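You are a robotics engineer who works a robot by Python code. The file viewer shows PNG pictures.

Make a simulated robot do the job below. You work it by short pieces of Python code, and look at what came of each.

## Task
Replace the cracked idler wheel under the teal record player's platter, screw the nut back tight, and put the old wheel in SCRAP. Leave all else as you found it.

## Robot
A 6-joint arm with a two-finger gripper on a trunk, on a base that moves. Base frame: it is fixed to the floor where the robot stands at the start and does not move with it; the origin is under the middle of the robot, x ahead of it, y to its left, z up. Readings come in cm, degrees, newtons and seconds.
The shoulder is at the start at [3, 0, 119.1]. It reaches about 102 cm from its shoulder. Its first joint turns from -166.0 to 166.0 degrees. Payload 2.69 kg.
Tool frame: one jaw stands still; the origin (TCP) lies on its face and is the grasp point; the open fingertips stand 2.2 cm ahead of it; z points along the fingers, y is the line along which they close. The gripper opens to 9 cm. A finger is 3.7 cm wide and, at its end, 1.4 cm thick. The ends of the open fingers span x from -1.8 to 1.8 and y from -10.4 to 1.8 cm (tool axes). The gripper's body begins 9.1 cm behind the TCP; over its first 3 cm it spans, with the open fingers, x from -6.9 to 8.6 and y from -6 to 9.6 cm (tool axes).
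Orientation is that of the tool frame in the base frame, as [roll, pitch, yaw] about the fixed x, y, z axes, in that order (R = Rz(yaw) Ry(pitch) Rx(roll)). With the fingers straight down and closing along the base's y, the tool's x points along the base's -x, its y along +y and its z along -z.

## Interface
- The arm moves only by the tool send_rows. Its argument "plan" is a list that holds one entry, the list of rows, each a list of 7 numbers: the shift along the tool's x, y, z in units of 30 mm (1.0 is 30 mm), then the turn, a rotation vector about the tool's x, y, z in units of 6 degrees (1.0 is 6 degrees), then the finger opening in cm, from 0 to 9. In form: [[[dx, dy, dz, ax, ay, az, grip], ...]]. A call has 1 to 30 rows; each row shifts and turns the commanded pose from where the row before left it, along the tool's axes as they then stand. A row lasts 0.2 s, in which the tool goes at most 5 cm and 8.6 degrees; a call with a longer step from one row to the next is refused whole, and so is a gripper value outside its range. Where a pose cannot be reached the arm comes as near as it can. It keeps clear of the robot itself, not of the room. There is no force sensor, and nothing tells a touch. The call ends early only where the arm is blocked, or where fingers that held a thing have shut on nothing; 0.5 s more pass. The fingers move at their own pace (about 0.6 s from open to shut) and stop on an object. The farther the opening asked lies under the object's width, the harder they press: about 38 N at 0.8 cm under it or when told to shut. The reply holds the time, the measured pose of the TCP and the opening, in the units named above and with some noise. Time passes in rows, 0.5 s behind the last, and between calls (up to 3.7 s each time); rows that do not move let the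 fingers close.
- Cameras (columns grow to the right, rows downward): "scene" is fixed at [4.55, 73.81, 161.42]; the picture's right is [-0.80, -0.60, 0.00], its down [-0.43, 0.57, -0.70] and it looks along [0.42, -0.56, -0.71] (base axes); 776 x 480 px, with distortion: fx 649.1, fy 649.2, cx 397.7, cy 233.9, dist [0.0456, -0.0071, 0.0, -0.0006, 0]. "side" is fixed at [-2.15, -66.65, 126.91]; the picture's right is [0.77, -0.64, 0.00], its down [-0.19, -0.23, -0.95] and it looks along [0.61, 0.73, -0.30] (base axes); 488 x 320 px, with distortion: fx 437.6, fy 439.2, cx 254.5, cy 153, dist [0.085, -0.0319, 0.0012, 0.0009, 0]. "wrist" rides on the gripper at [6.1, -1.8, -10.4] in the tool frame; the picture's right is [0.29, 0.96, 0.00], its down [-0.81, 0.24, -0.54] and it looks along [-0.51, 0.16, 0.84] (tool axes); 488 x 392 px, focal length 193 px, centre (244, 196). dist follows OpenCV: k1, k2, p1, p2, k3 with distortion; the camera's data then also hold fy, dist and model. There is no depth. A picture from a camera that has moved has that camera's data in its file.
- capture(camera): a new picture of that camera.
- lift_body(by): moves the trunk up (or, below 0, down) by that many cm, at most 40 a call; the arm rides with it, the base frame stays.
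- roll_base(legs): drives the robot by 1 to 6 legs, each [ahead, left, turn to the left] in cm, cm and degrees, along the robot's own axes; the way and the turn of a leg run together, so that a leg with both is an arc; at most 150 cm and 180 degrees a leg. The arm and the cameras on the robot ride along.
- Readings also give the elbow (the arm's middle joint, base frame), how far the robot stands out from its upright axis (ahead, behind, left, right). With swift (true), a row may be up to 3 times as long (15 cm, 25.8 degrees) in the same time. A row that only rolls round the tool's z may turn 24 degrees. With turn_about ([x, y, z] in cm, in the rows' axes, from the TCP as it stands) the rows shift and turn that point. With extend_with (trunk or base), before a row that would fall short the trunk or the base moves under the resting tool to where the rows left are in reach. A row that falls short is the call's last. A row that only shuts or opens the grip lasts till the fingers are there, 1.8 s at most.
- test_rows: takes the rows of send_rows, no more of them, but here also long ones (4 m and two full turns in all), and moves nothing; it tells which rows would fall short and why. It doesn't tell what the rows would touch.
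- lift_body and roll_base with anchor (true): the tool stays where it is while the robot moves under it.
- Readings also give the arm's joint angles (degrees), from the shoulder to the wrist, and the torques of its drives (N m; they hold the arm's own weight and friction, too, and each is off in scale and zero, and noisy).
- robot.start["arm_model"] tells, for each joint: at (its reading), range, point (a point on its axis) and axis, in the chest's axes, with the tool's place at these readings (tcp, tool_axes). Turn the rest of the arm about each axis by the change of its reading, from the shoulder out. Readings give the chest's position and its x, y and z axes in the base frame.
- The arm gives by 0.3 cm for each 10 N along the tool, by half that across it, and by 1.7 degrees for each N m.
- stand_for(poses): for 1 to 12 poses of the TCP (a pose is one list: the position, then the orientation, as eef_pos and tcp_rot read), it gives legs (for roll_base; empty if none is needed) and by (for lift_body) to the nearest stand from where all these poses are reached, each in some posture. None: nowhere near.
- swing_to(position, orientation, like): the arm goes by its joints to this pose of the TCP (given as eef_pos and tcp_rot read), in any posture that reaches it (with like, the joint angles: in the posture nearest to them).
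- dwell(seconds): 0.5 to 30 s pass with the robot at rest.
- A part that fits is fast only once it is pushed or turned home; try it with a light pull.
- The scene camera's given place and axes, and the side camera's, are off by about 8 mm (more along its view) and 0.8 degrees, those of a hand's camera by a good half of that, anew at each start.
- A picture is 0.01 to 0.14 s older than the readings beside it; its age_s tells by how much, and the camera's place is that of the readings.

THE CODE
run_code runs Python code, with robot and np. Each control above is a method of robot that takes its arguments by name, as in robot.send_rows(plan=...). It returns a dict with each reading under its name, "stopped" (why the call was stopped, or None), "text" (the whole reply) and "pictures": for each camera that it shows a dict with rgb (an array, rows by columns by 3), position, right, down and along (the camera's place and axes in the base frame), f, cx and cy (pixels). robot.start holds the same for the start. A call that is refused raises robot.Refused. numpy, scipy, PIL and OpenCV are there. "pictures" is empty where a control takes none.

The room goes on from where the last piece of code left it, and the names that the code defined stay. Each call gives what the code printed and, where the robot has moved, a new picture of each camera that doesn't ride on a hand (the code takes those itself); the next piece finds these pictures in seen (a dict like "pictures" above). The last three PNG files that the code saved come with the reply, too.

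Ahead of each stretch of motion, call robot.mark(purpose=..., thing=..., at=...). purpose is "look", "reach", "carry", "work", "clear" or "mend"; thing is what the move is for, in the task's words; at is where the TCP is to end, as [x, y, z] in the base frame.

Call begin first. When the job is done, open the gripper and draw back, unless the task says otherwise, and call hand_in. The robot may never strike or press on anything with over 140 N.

Request:
begin()

```text
The code runs in /workdir/runs/start0.
time: 0.0
eef_pos: [4.83, 44.56, 103.62]
tcp_rot: [-179.9, 0.0, -180.0]
finger_gap: 8.99
joint angles: [-87.6, 22.0, 0.0, 121.2, 0.0, 36.8, 87.6]
joint torques: [-0.33, -18.0, 0.12, -7.53, 0.07, 0.01, 0.05]
elbow: [3.48, 18.73, 155.02]
trunk travel left (down, up): [-25.9, 28.1]
robot x, y, heading: [0.01, -0.19, -0.1]
stands out: [27.0, 27.0, 55.8, 27.0]
chest position: [0.02, 0.21, 118.97]
chest axes: [[1.0, 0.0, -0.0005], [0.0, 1.0, -0.0022], [0.0005, 0.0022, 1.0]]
at 0 s; pictures: scene, side
```

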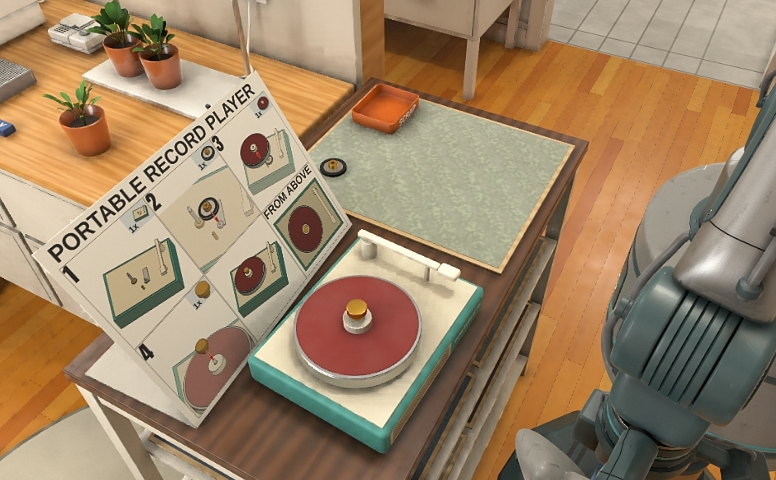

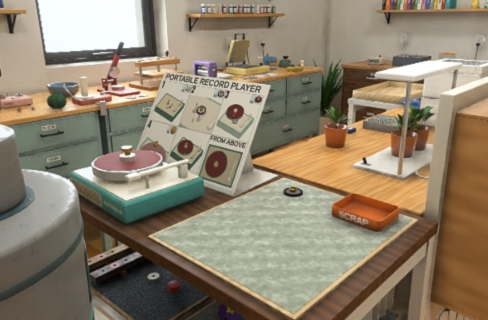

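```python
import cv2, json
from PIL import Image
print(robot.start.keys())
print(robot.start['text'])
print(robot.start['arm_model'])
P=robot.start['pictures']
for k,v in P.items():
    print(k,{a:(b if a!='rgb' else b.shape) for a,b in v.items()})
def crop(pic,box,s,name):
    im=pic['rgb'] if isinstance(pic,dict) else pic
    x0,y0,x1,y1=box
    c=cv2.resize(im[y0:y1,x0:x1],None,fx=s,fy=s,interpolation=cv2.INTER_CUBIC)
    Image.fromarray(c).save(name)
crop(P['scene'],(20,60,360,440),3.5,'a.png')
crop(P['scene'],(230,210,500,460),4.5,'b.png')
crop(P['side'],(60,110,430,260),4,'c.png')
```

```text
dict_keys(['stopped', 'text', 'time', 'eef_pos', 'tcp_rot', 'finger_gap', 'joint angles', 'joint torques', 'elbow', 'trunk travel left (down, up)', 'robot x, y, heading', 'stands out', 'chest position', 'chest axes', 'pictures', 'arm_model'])
time: 0.0
eef_pos: [4.83, 44.56, 103.62]
tcp_rot: [-179.9, 0.0, -180.0]
finger_gap: 8.99
joint angles: [-87.6, 22.0, 0.0, 121.2, 0.0, 36.8, 87.6]
joint torques: [-0.33, -18.0, 0.12, -7.53, 0.07, 0.01, 0.05]
elbow: [3.48, 18.73, 155.02]
trunk travel left (down, up): [-25.9, 28.1]
robot x, y, heading: [0.01, -0.19, -0.1]
stands out: [27.0, 27.0, 55.8, 27.0]
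chest position: [0.02, 0.21, 118.97]
chest axes: [[1.0, 0.0, -0.0005], [0.0, 1.0, -0.0022], [0.0005, 0.0022, 1.0]]
{'at': [-87.62, 21.96, 0.0, 121.19, 0.01, 36.79, 87.61], 'range': [[-164.0, 164.0], [-84.0, 118.0], [0.0, 0.0], [2.0, 147.0], [-164.0, 164.0], [-115.0, 115.0], [-172.0, 172.0]], 'point': [[2.95, -0.23, -17.24], [2.94, -0.26, 0.07], [3.13, 4.26, 11.36], [3.71, 18.48, 36.25], [4.14, 28.83, 29.06], [4.78, 44.13, 8.72], [4.79, 44.16, 1.72]], 'axis': [[0.0005, 0.0022, -1.0], [-0.9991, 0.0415, -0.0004], [0.0, 0.0, 0.0], [-0.9991, 0.0415, -0.0004], [0.0253, 0.601, -0.7988], [-0.9991, 0.0416, -0.0003], [0.0005, 0.0033, -1.0]], 'slides': [False, False, False, False, False, False, False], 'tcp': [4.79, 44.21, -15.08], 'tool_axes': [[-1.0, -0.0001, -0.0005], [-0.0001, 1.0, 0.0033], [0.0005, 0.0033, -1.0]]}
scene {'position': array([  4.55,  73.81, 161.42]), 'right': array([-0.7967, -0.6043,  0.    ]), 'down': array([-0.4306,  0.5677, -0.7016]), 'along': array([ 0.424 , -0.559 , -0.7126]), 'f': 649.1, 'cx': 397.7, 'cy': 233.9, 'fy': 649.2, 'dist': array([ 0.0456, -0.0071,  0.    , -0.0006,  0.    ]), 'model': 'radial', 'age_s': 0.02, 'rgb': (480, 776, 3)}
wrist {'position': array([ -1.26,  42.78, 114.11]), 'right': array([-0.2894,  0.9572, -0.0019]), 'down': array([0.8085, 0.2456, 0.5348]), 'along': array([ 0.5124,  0.1533, -0.845 ]), 'f': 192.6, 'cx': 244.0, 'cy': 196.0, 'age_s': 0.013, 'rgb': (392, 488, 3)}
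side {'position': array([ -2.15, -66.65, 126.91]), 'right': array([ 0.7668, -0.6419,  0.    ]), 'down': array([-0.191 , -0.2282, -0.9547]), 'along': array([ 0.6128,  0.7321, -0.2976]), 'f': 437.6, 'cx': 254.5, 'cy': 153.0, 'fy': 439.2, 'dist': array([ 0.085 , -0.0319,  0.0012,  0.0009,  0.    ]), 'model': 'radial', 'age_s': 0.024, 'rgb': (320, 488, 3)}
at 0 s; pictures: a.png, b.png, c.png
```

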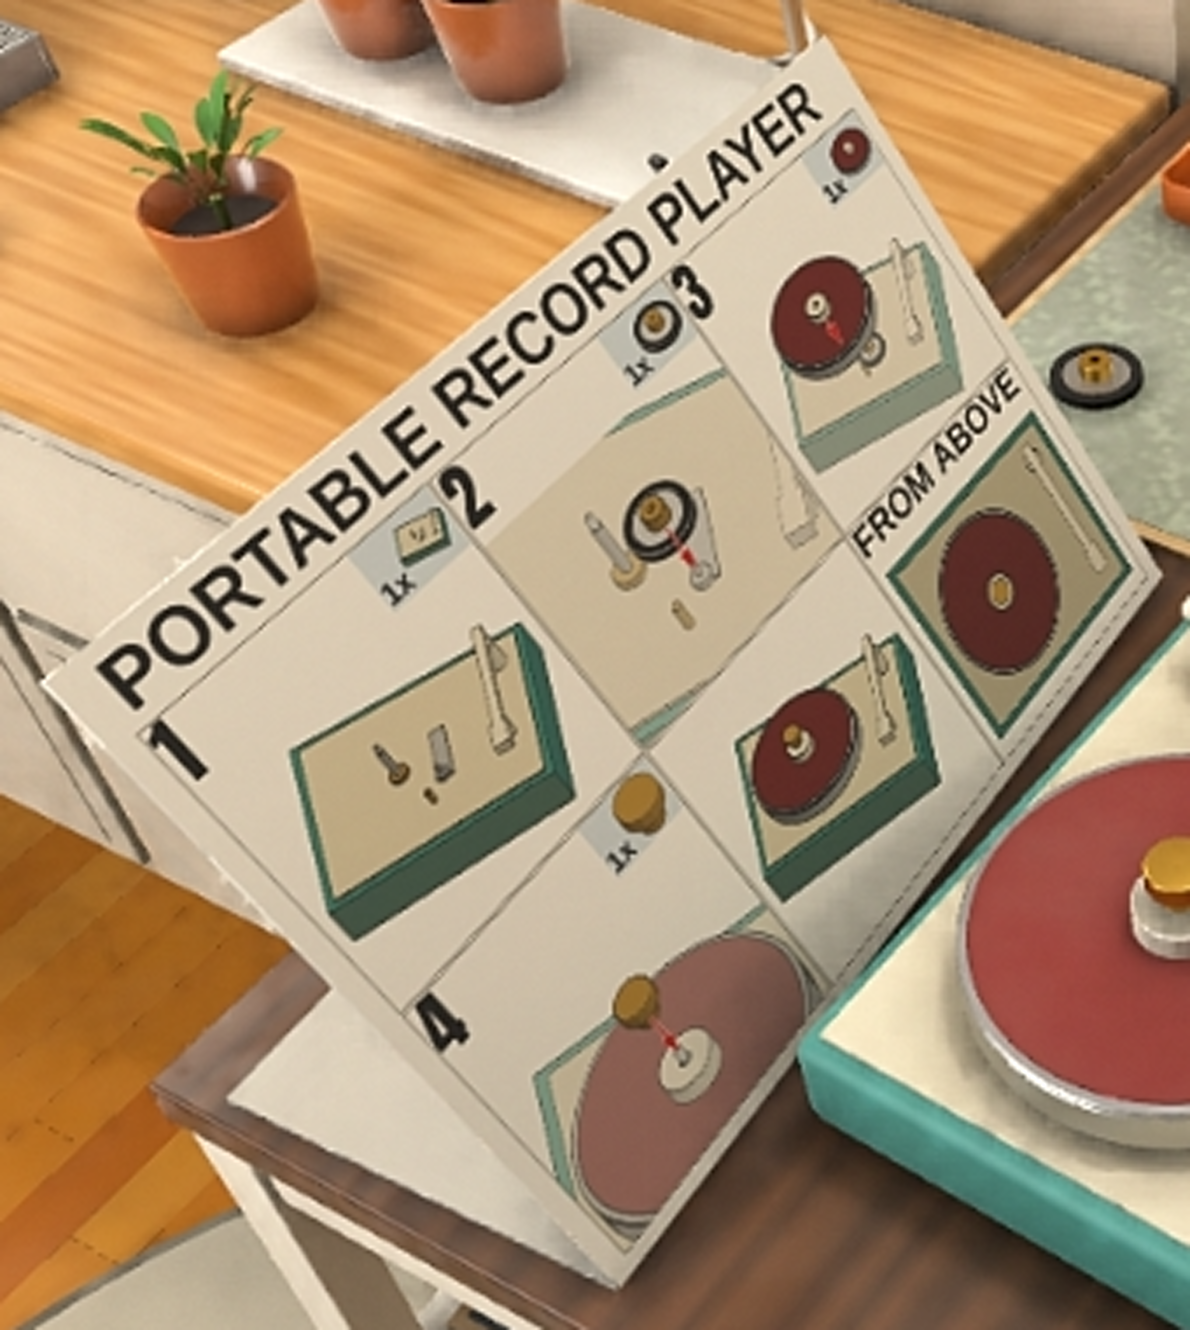

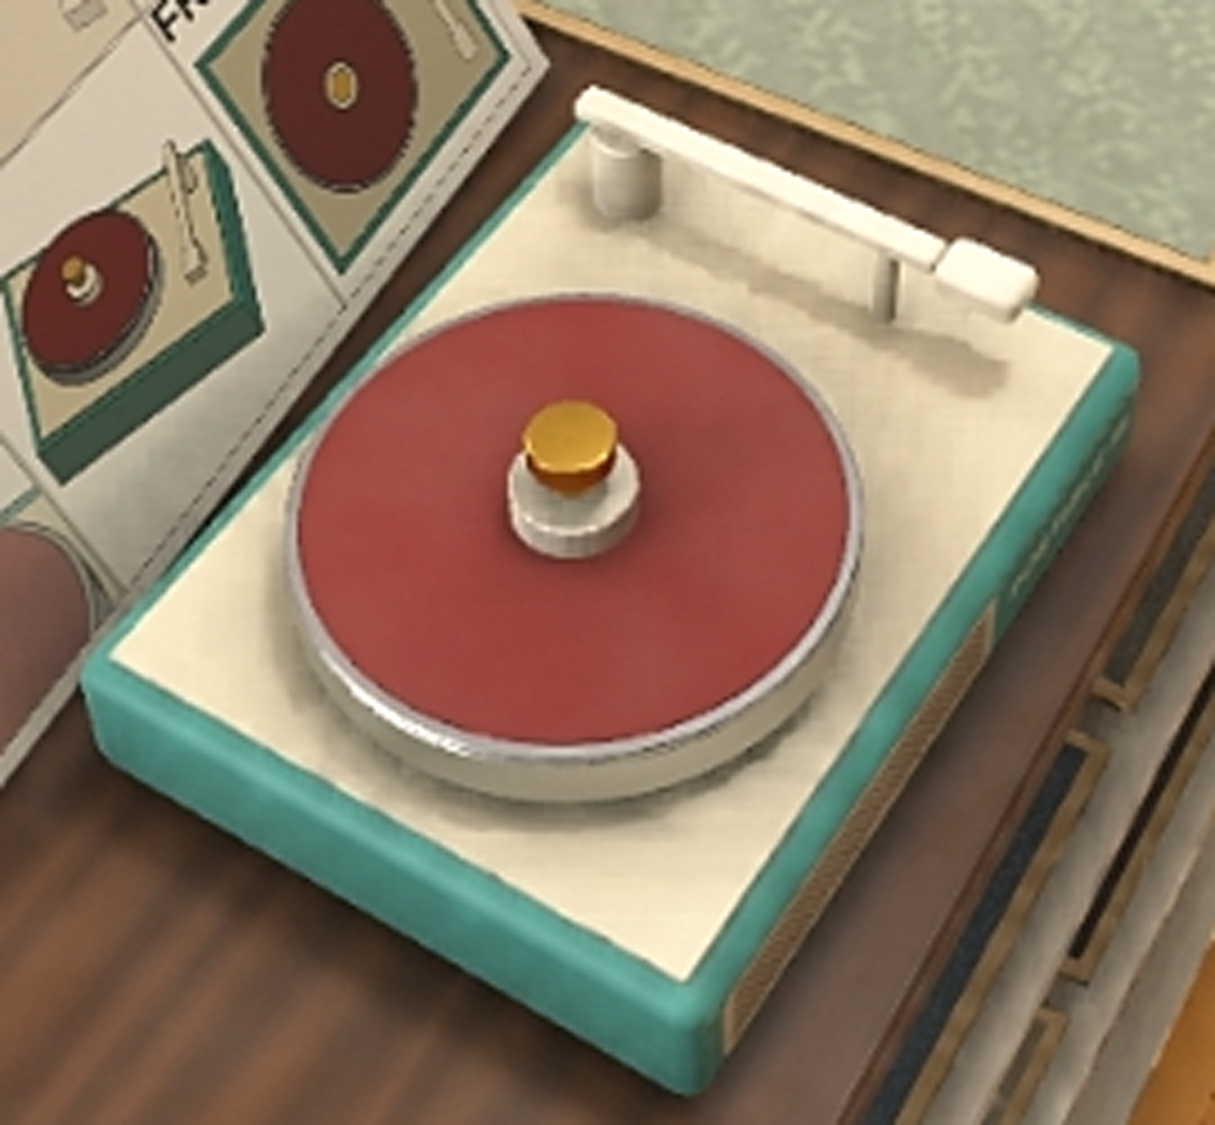

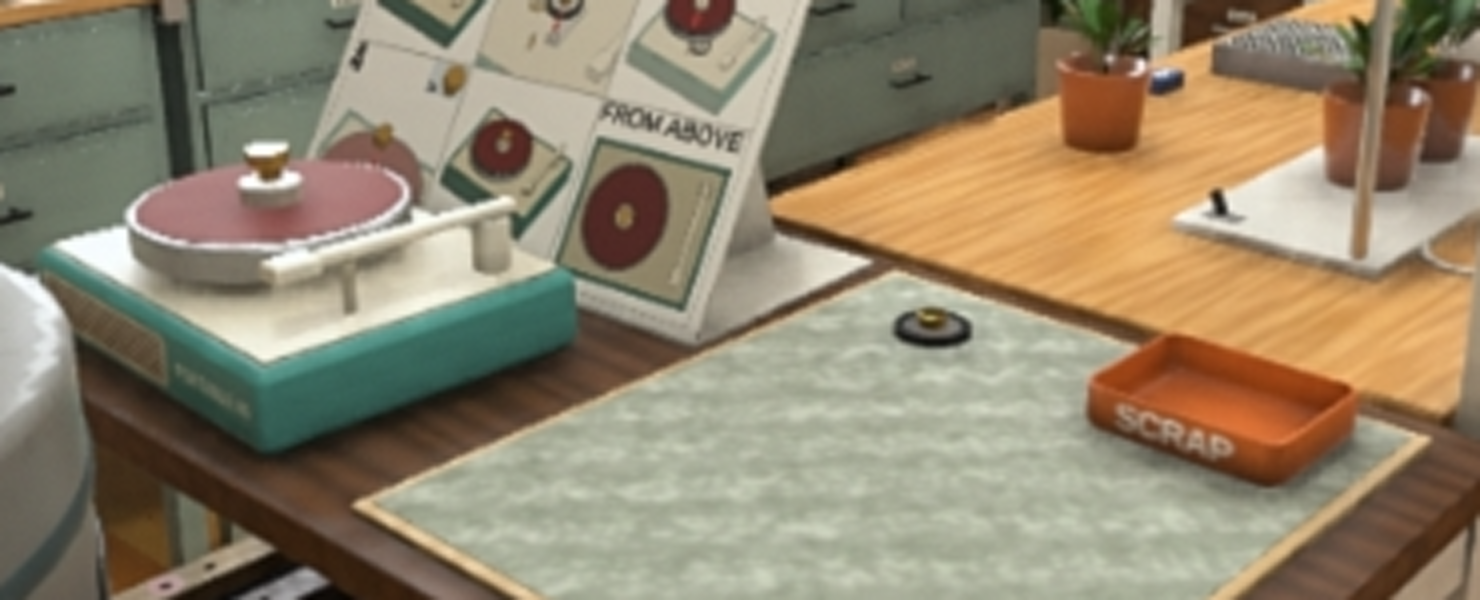

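```python
from scipy.spatial.transform import Rotation as Rot
from scipy.optimize import least_squares
def K(p): return np.array([[p['f'],0,p['cx']],[0,p.get('fy',p['f']),p['cy']],[0,0,1.]])
def Rc(p): return np.array([p['right'],p['down'],p['along']])
def D(p): return np.array(p.get('dist',np.zeros(5)),float)
def ray(p,uv):
    n=cv2.undistortPoints(np.array([[uv]],float),K(p),D(p))[0,0]
    d=Rc(p).T@np.array([n[0],n[1],1.]); return np.array(p['position'],float),d/np.linalg.norm(d)
def proj(p,X):
    X=np.atleast_2d(np.array(X,float)); c=(X-p['position'])@Rc(p).T
    uv,_=cv2.projectPoints(c,np.zeros(3),np.zeros(3),K(p),D(p)); return uv[:,0,:]
def onz(p,uv,z):
    o,d=ray(p,uv); return o+d*(z-o[2])/d[2]
def tri(obs):
    A=np.zeros((3,3));b=np.zeros(3)
    rs=[ray(p,uv) for p,uv in obs]
    for o,d in rs:
        M=np.eye(3)-np.outer(d,d);A+=M;b+=M@o
    X=np.linalg.solve(A,b)
    return X,[round(float(np.linalg.norm(np.cross(X-o,d))),2) for o,d in rs]
np.set_printoptions(precision=2,suppress=True)
S=P['scene'];Si=P['side']
def fb(u,v): return (230+(u+.5)/4.5-.5,210+(v+.5)/4.5-.5)
def fc(u,v): return (60+(u+.5)/4-.5,110+(v+.5)/4-.5)
def fa(u,v): return (20+(u+.5)/3.5-.5,60+(v+.5)/3.5-.5)
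pairs={'nut top':(fb(570,437),fc(266,148)),'wheel top':(fa(1095,357),fc(931,313)),
'mat near-left':((501,273),fc(354,505)),'mat far right':((372,88),fc(1430,438)),'mat nr':((575,146),(295,320)),
'deck corner':(fb(1112,347),fc(264,361)),'board corner':(fb(549,64),fc(697,342)),'board top':(fa(822,36),(271,85)),'board topL':(fa(42,683),(165,71))}
for k,(a,b) in pairs.items(): print(k,tri([(S,a),(Si,b)]))
crop(P['wrist'],(0,0,488,392),2.5,'a.png')
crop(S,(300,70,600,290),4,'b.png')
src=np.float32([fa(42,683),fa(822,36),fb(549,64),fa(622,1290)])
H=cv2.getPerspectiveTransform(src,np.float32([[0,0],[1300,0],[1300,1000],[0,1000]]))
Image.fromarray(cv2.warpPerspective(S['rgb'],H,(1300,1000),flags=cv2.INTER_CUBIC)).save('c.png')
```

```text
nut top (array([40.76, 35.38, 95.29]), [0.5, 0.5])
wheel top (array([71.07,  6.25, 85.39]), [0.32, 0.32])
mat near-left (array([32.91,  9.68, 83.71]), [0.4, 0.4])
mat far right (array([ 83.41, -20.59,  82.87]), [0.58, 0.58])
mat nr (array([ 38.29, -27.57,  83.25]), [0.18, 0.18])
deck corner (array([32.47, 18.38, 88.92]), [0.38, 0.38])
board corner (array([59.17, 15.25, 83.6 ]), [0.5, 0.5])
board top (array([ 73.95,  18.01, 109.4 ]), [0.52, 0.52])
board topL (array([ 65.69,  59.06, 109.68]), [0.72, 0.72])
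at 0 s; pictures: a.png, b.png, c.png
```

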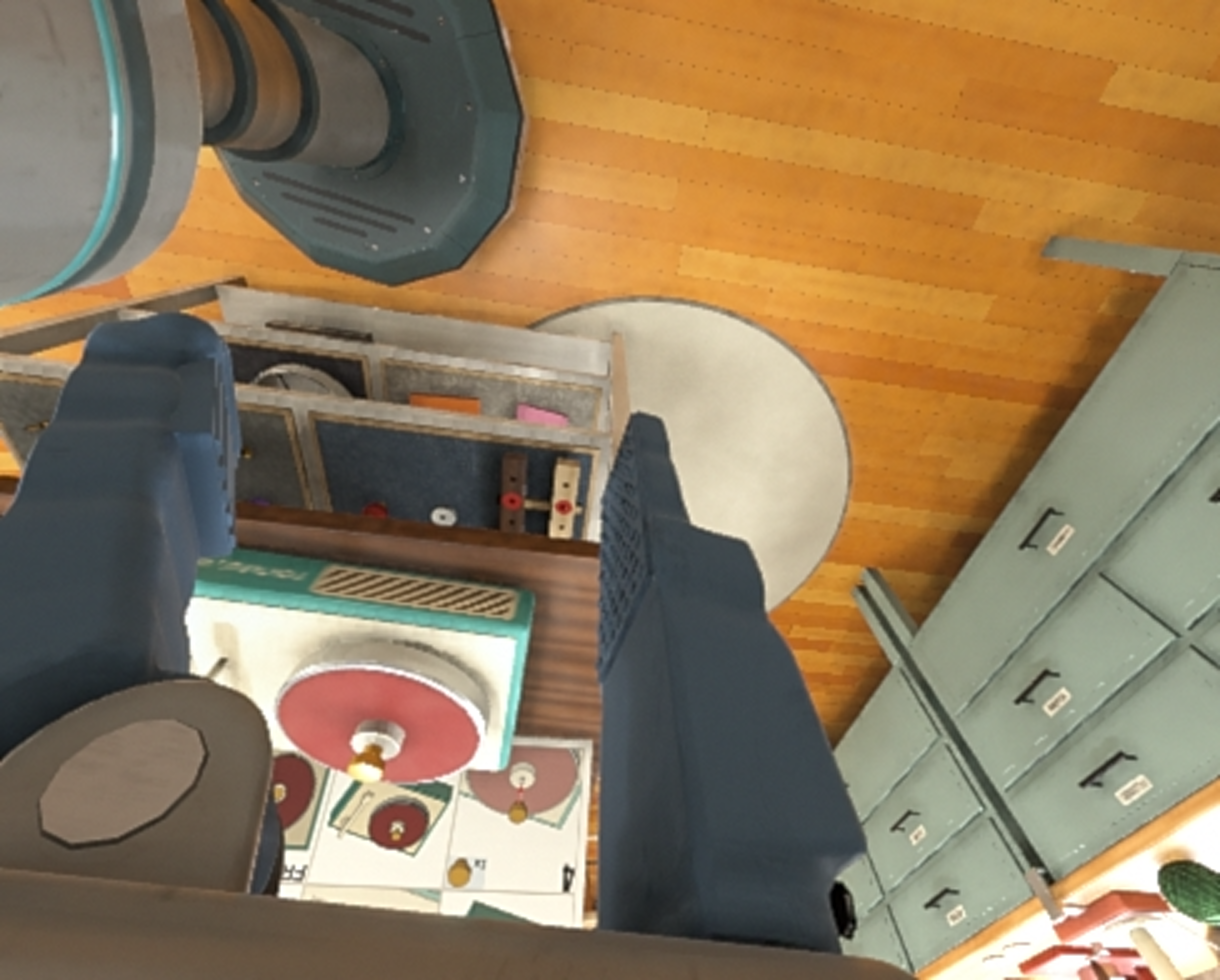

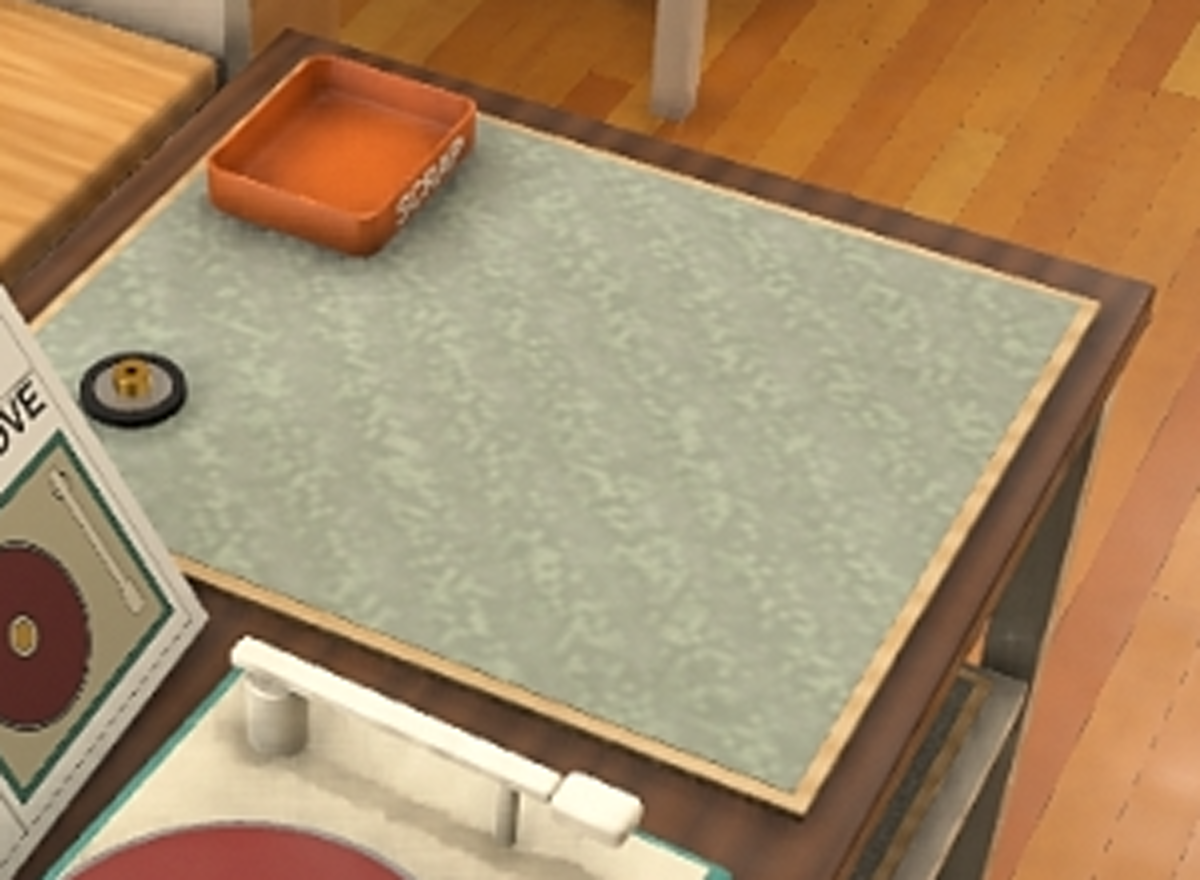

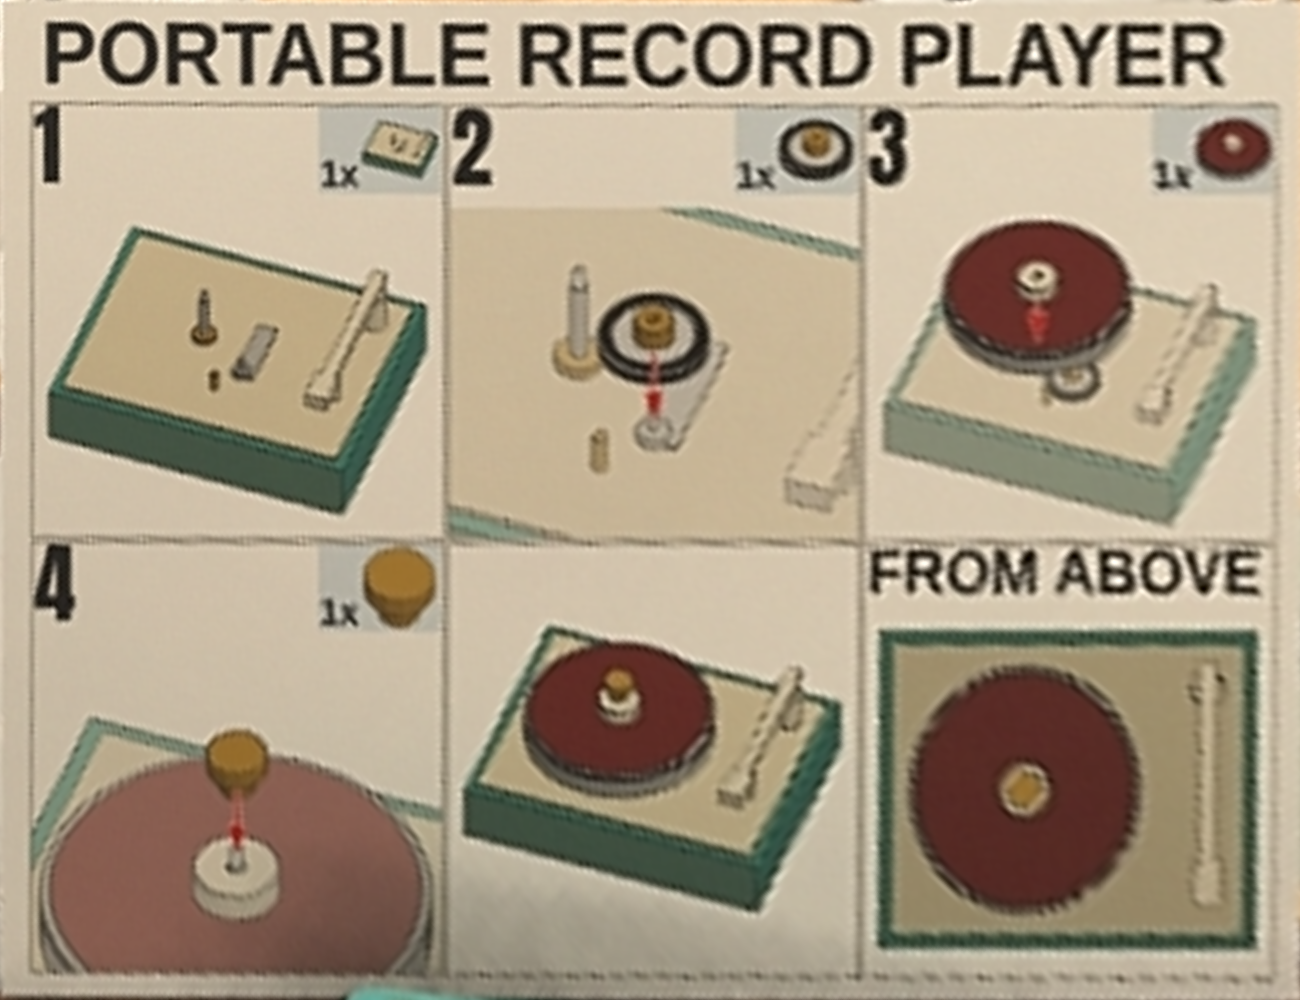

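```python
def cap(cam,n=4):
    rs=[robot.capture(camera=cam) for i in range(n)]
    p=dict(rs[0]['pictures'][cam])
    p['f32']=np.mean([r['pictures'][cam]['rgb'].astype(np.float32) for r in rs],0)
    p['rgb']=np.clip(p['f32']+.5,0,255).astype(np.uint8)
    for k in ['position','right','down','along']:
        p[k]=np.mean([r['pictures'][cam][k] for r in rs],0)
    p['rs']=[{k:v for k,v in r.items() if k!='pictures'} for r in rs]
    p['all']=[{k:r['pictures'][cam][k] for k in ['position','right','down','along']} for r in rs]
    return p
W0=cap('wrist',5)
np.set_printoptions(precision=4,suppress=True)
for r,a in zip(W0['rs'],W0['all']): print(r['text'][:600]); print(a)
S0=cap('scene',5); Si0=cap('side',5)
crop(S0,(325,285,390,345),16,'a.png')
crop(Si0,(105,135,150,175),22,'b.png')
crop(W0,(0,100,380,392),3.3,'c.png')
```

```text
taken
{'position': array([ -1.26,  42.78, 114.11]), 'right': array([-0.2894,  0.9572, -0.0019]), 'down': array([0.8085, 0.2456, 0.5348]), 'along': array([ 0.5124,  0.1533, -0.845 ])}
taken
{'position': array([ -1.26,  42.78, 114.11]), 'right': array([-0.2894,  0.9572, -0.0019]), 'down': array([0.8085, 0.2456, 0.5348]), 'along': array([ 0.5124,  0.1533, -0.845 ])}
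taken
{'position': array([ -1.26,  42.78, 114.11]), 'right': array([-0.2894,  0.9572, -0.0019]), 'down': array([0.8085, 0.2456, 0.5348]), 'along': array([ 0.5124,  0.1533, -0.845 ])}
taken
{'position': array([ -1.26,  42.78, 114.11]), 'right': array([-0.2894,  0.9572, -0.0019]), 'down': array([0.8085, 0.2456, 0.5348]), 'along': array([ 0.5124,  0.1533, -0.845 ])}
taken
{'position': array([ -1.26,  42.78, 114.11]), 'right': array([-0.2894,  0.9572, -0.0019]), 'down': array([0.8085, 0.2456, 0.5348]), 'along': array([ 0.5124,  0.1533, -0.845 ])}
at 0 s; pictures: a.png, b.png, c.png
```

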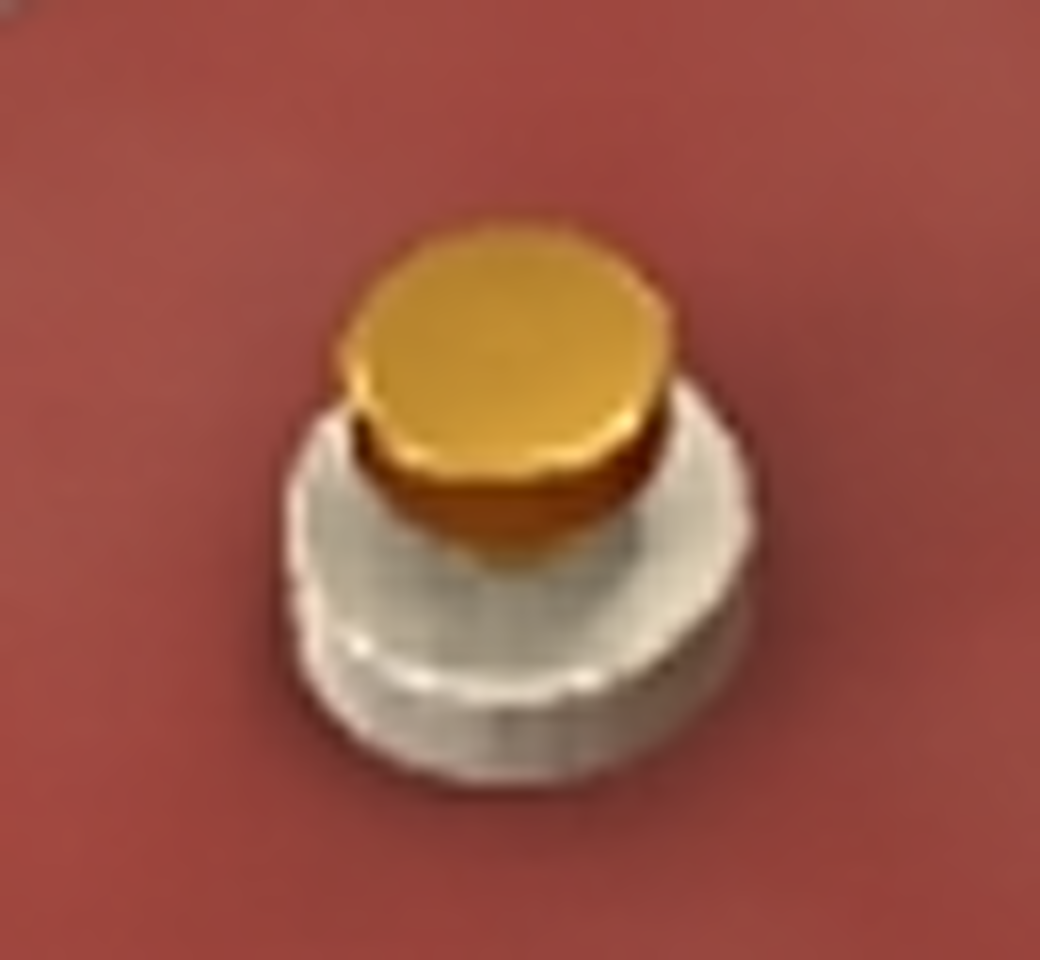

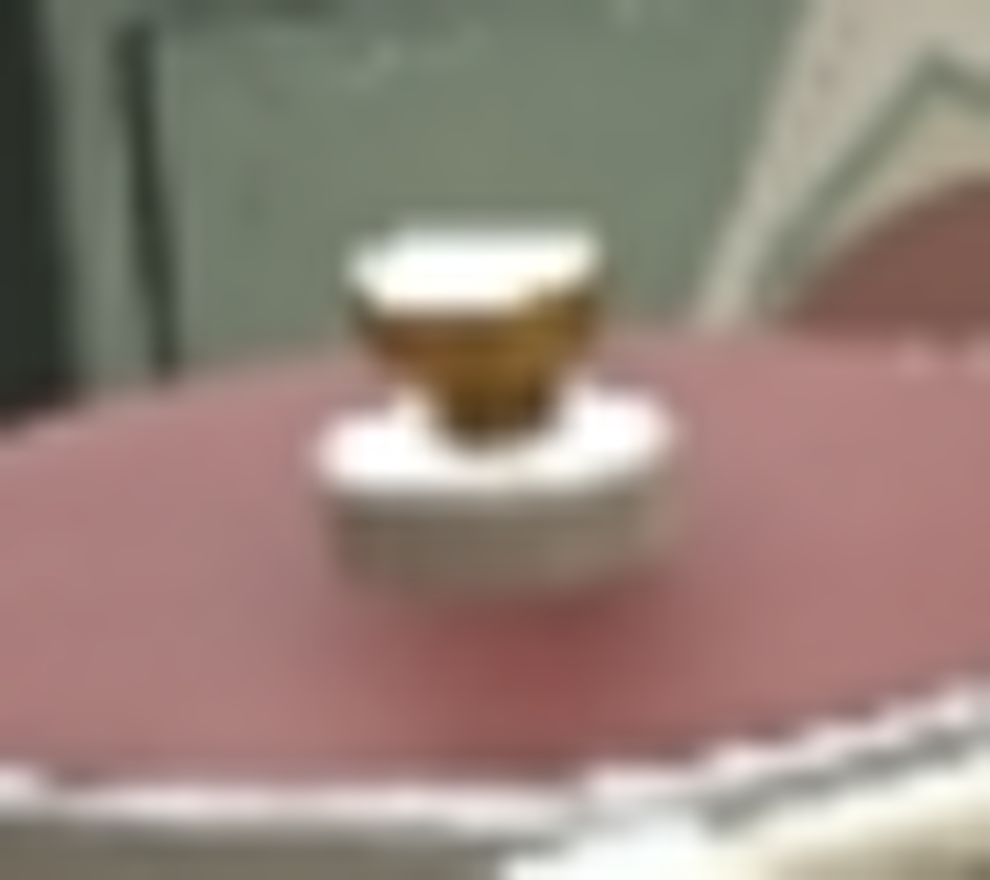

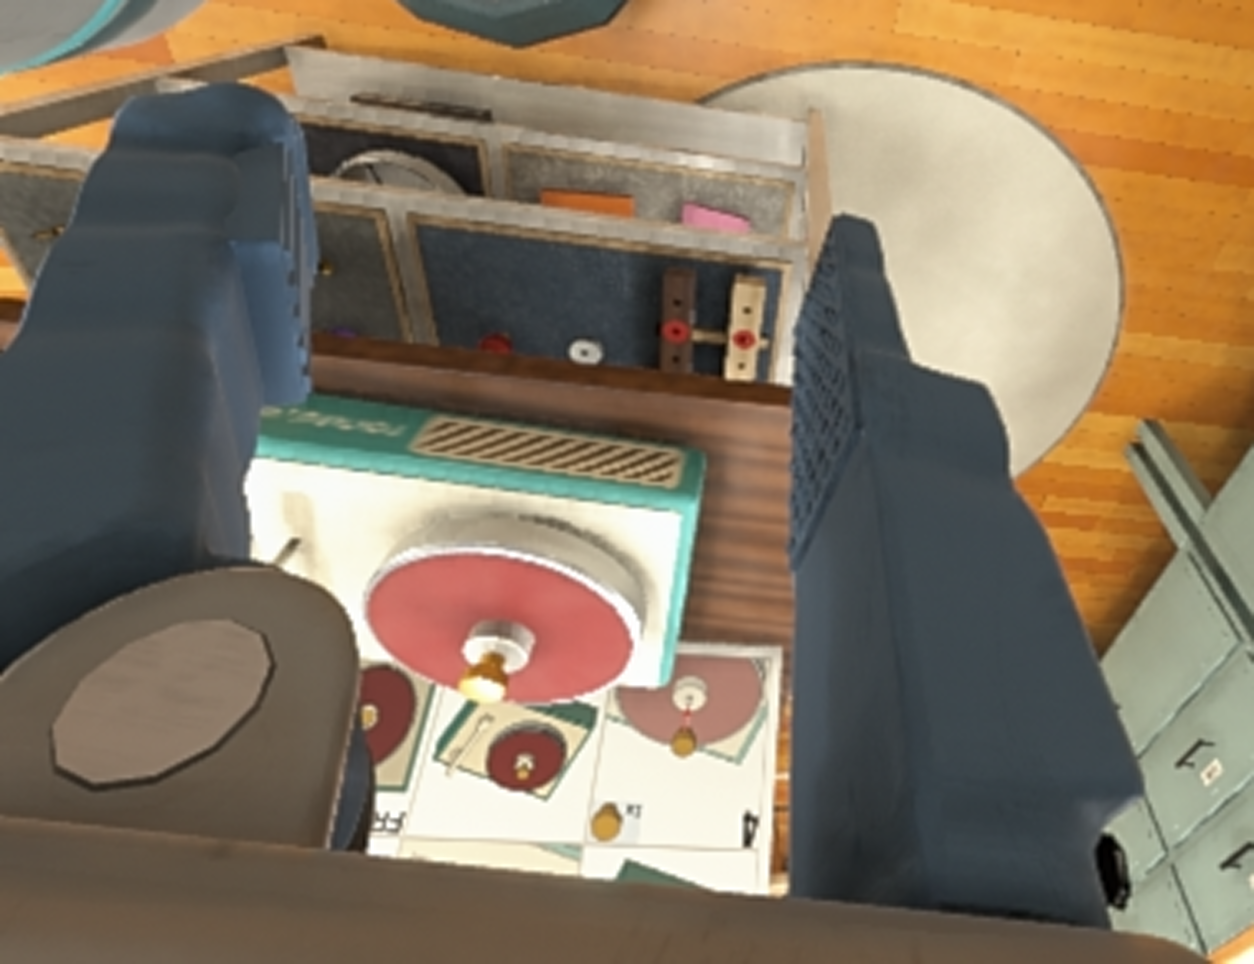

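```python
from scipy.interpolate import PchipInterpolator, CubicSpline
np.set_printoptions(precision=3,suppress=True)
R0=np.diag([-1.,1,-1])
def Rpsi(psi): return Rot.from_euler('z',psi,degrees=True).as_matrix()@R0
def Rrpy(r): return Rot.from_euler('xyz',r,degrees=True).as_matrix()
cmd={'p':np.array(robot.start['eef_pos'],float),'R':Rrpy(robot.start['tcp_rot']),'g':9.,'psi':0.}
LOG=[]
def rows_for(poses):
    p,R=cmd['p'].copy(),cmd['R'].copy(); rows=[]
    for q,Q,g in poses:
        d=R.T@(q-p)/3.; a=Rot.from_matrix(R.T@Q).as_rotvec(degrees=True)/6.
        rows.append([float(x) for x in (*d,*a,g)]); p,R=q,Q
    return rows
def show(r):
    e=np.array(r['eef_pos'])-cmd['p']; er=Rot.from_matrix(Rrpy(r['tcp_rot'])@cmd['R'].T).as_rotvec(degrees=True)
    print('t',r['time'],'pos',r['eef_pos'],'rot',r['tcp_rot'],'gap',r['finger_gap'],'stop',r['stopped'])
    print('   err',e,'rot err',er,'\n   j',r['joint angles'],'tq',r['joint torques'])
def send(poses,psi=None,**kw):
    rows=rows_for(poses)
    r=robot.send_rows(plan=[rows],**kw)
    cmd['p'],cmd['R'],cmd['g']=poses[-1][0].copy(),poses[-1][1].copy(),poses[-1][2]
    if psi is not None: cmd['psi']=psi
    LOG.append((dict(cmd),{k:v for k,v in r.items() if k!='pictures'})); show(r)
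    if r['stopped']: print(r['text'])
    return r
def path(wps,v=3.6,w=7.5,nmin=2,ease=True):
    # wps: list of (pos, psi, grip); smooth curve from the commanded pose through them
    pts=np.array([[*cmd['p'],cmd['psi'],cmd['g']]]+[[*p,s,g] for p,s,g in wps],float)
    seg=np.maximum(np.maximum(np.linalg.norm(np.diff(pts[:,:3],axis=0),axis=1)/v,np.abs(np.diff(pts[:,3]))/w),1e-3)
    t=np.r_[0,np.cumsum(seg)]; f=PchipInterpolator(t,pts)
    tt=np.linspace(0,t[-1],800); X=f(tt)
    c=np.r_[0,np.cumsum(np.maximum(np.linalg.norm(np.diff(X[:,:3],axis=0),axis=1)/v,np.abs(np.diff(X[:,3]))/w)+1e-9)]
    n=max(nmin,int(np.ceil(c[-1]+(1.5 if ease else 0))))
    wt=np.ones(n)
    if ease and n>=4: wt[0]=.5;wt[-1]=.35;wt[-2]=.75;wt[1]=.9
    s=np.cumsum(wt)/wt.sum()*c[-1]
    Y=f(np.interp(s,c,tt)); Y[-1]=pts[-1]
    return [(y[:3].copy(),Rpsi(y[3]),float(np.clip(y[4],0,9))) for y in Y],pts[-1,3]
def go(wps,**kw):
    poses,psi=path(wps,**kw)
    while len(poses)>30:
        r=send(poses[:25]); poses=poses[25:]
        if r['stopped']: return r
    return send(poses,psi)
poses,_=path([((27,39.5,109),-45,7),((38.5,35.5,106.5),-95,5.5),((42,34.6,101),-120,4.5)])
print(len(poses)); print(robot.test_rows(plan=[rows_for(poses)])['text'])
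robot.mark(purpose='reach',thing='nut',at=[42,34.6,96.3])
r=go([((27,39.5,109),-45,7)])
print(r['text'],r['pictures'].keys())
W1=cap('wrist',3); W1['cmd']=dict(cmd); W1['r']=LOG[-1][1]
print(W1['all'])
crop(W1,(0,0,488,392),2.5,'a.png')
```

```text
19
every row is in reach
t 2.1 pos [27.2, 39.53, 109.28] rot [-180.0, -0.2, 135.1] gap 7.02 stop None
   err [0.2  0.03 0.28] rot err [0.141 0.142 0.1  ] 
   j [-58.4, 18.1, 0.0, 115.8, 0.3, 45.9, 103.2] tq [0.16, -18.06, 0.2, -7.94, 0.06, 0.07, -0.12]
time: 2.1
eef_pos: [27.2, 39.53, 109.28]
tcp_rot: [-180.0, -0.2, 135.1]
finger_gap: 7.02
joint angles: [-58.4, 18.1, 0.0, 115.8, 0.3, 45.9, 103.2]
joint torques: [0.16, -18.06, 0.2, -7.94, 0.06, 0.07, -0.12]
elbow: [11.78, 13.96, 156.51]
joints allow a turn about the tool's z of: [70.0, -270.0]
trunk travel left (down, up): [-25.9, 28.1]
robot x, y, heading: [0.01, -0.19, -0.1]
stands out: [39.2, 27.0, 47.5, 27.0]
chest position: [0.17, 0.24, 118.96]
chest axes: [[1.0, 0.0, -0.0015], [0.0, 1.0, -0.0019], [0.0015, 0.0019, 1.0]] dict_keys([])
[{'position': array([ 21.68,  42.66, 119.62]), 'right': array([0.472, 0.882, 0.   ]), 'down': array([ 0.747, -0.4  ,  0.532]), 'along': array([ 0.469, -0.251, -0.847])}, {'position': array([ 21.68,  42.66, 119.62]), 'right': array([0.472, 0.882, 0.   ]), 'down': array([ 0.747, -0.4  ,  0.532]), 'along': array([ 0.469, -0.251, -0.847])}, {'position': array([ 21.68,  42.66, 119.62]), 'right': array([0.472, 0.882, 0.   ]), 'down': array([ 0.747, -0.4  ,  0.532]), 'along': array([ 0.469, -0.251, -0.847])}]
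at 2 s; pictures: scene, side, a.png
```

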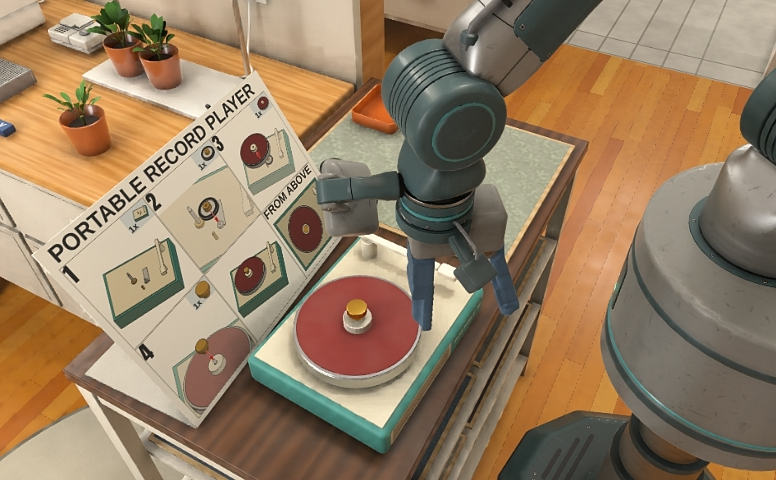

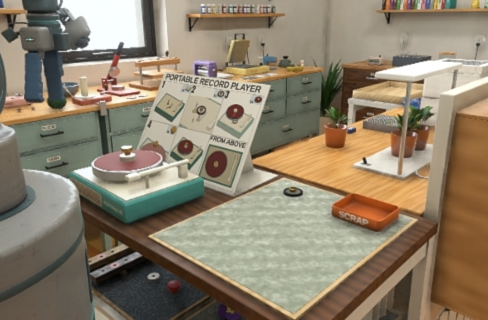

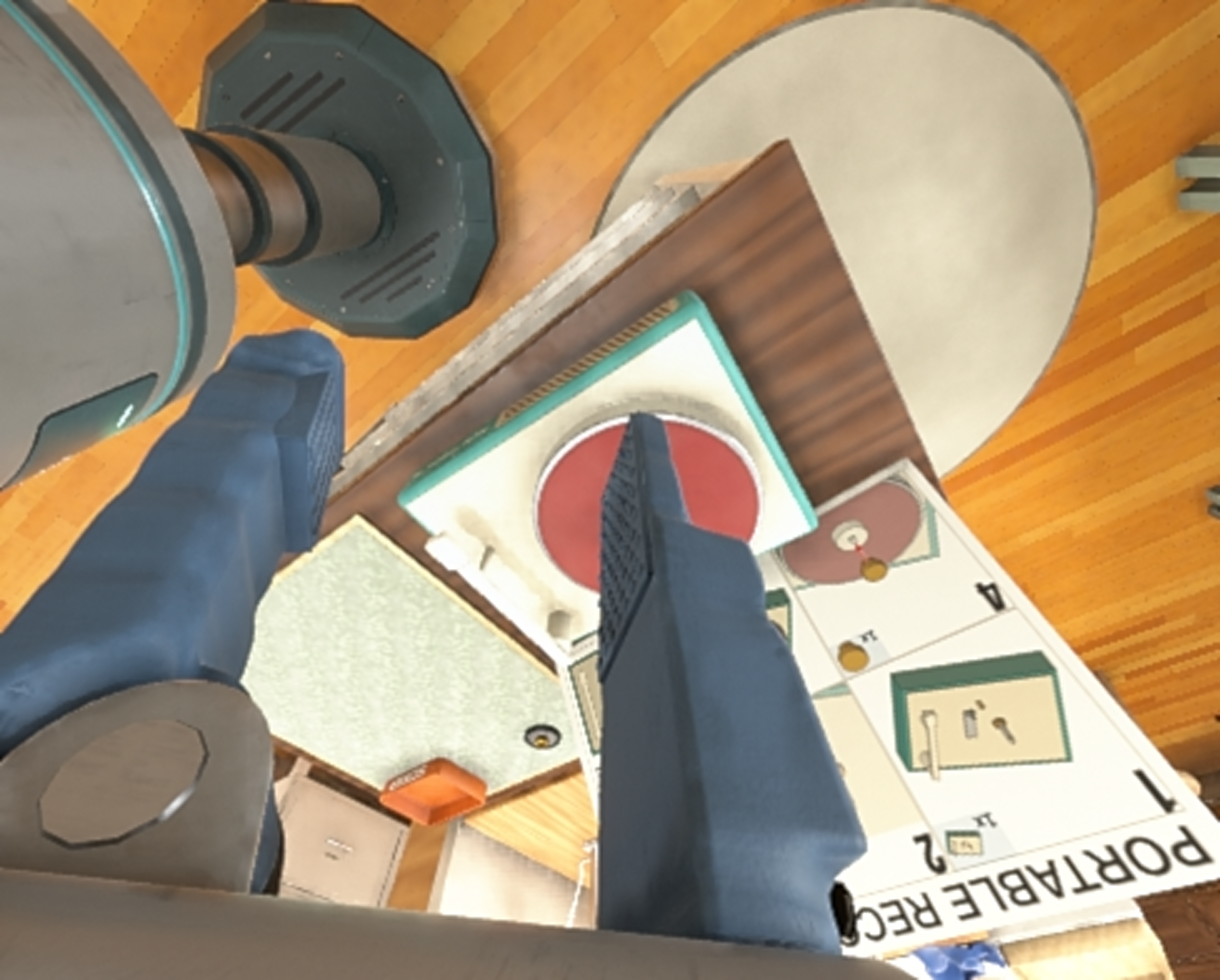

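```python
S1=seen['scene'];Si1=seen['side']
def wcap(n=3):
    p=cap('wrist',n); p['cmd']=dict(cmd); p['r']=LOG[-1][1]; return p
r=go([((42.7,35.8,105),-85,5.2)])
W2=wcap()
for w,rr in [(W0,robot.start),(W1,W1['r']),(W2,W2['r'])]:
    R=Rrpy(rr['tcp_rot']); print(R.T@(w['position']-rr['eef_pos']),(Rc(w)@R).ravel())
crop(W2,(0,0,488,392),2.5,'a.png')
```

```text
t 4.6 pos [42.67, 35.87, 105.21] rot [-179.8, -0.2, 94.9] gap 5.29 stop None
   err [-0.03  0.07  0.21] rot err [ 0.182  0.217 -0.1  ] 
   j [-42.0, 29.5, 0.0, 104.6, 0.3, 45.8, 126.9] tq [-0.55, -21.17, 0.63, -7.92, 0.09, 0.13, 0.03]
[  6.09   -1.798 -10.487] [ 0.289  0.957  0.    -0.809  0.245 -0.535 -0.512  0.155  0.845]
[  6.155  -1.679 -10.319] [ 0.288  0.958  0.001 -0.809  0.244 -0.535 -0.512  0.154  0.845]
[  6.077  -1.887 -10.432] [ 0.288  0.958 -0.001 -0.808  0.242 -0.537 -0.514  0.155  0.843]
at 5 s; pictures: scene, side, a.png
```

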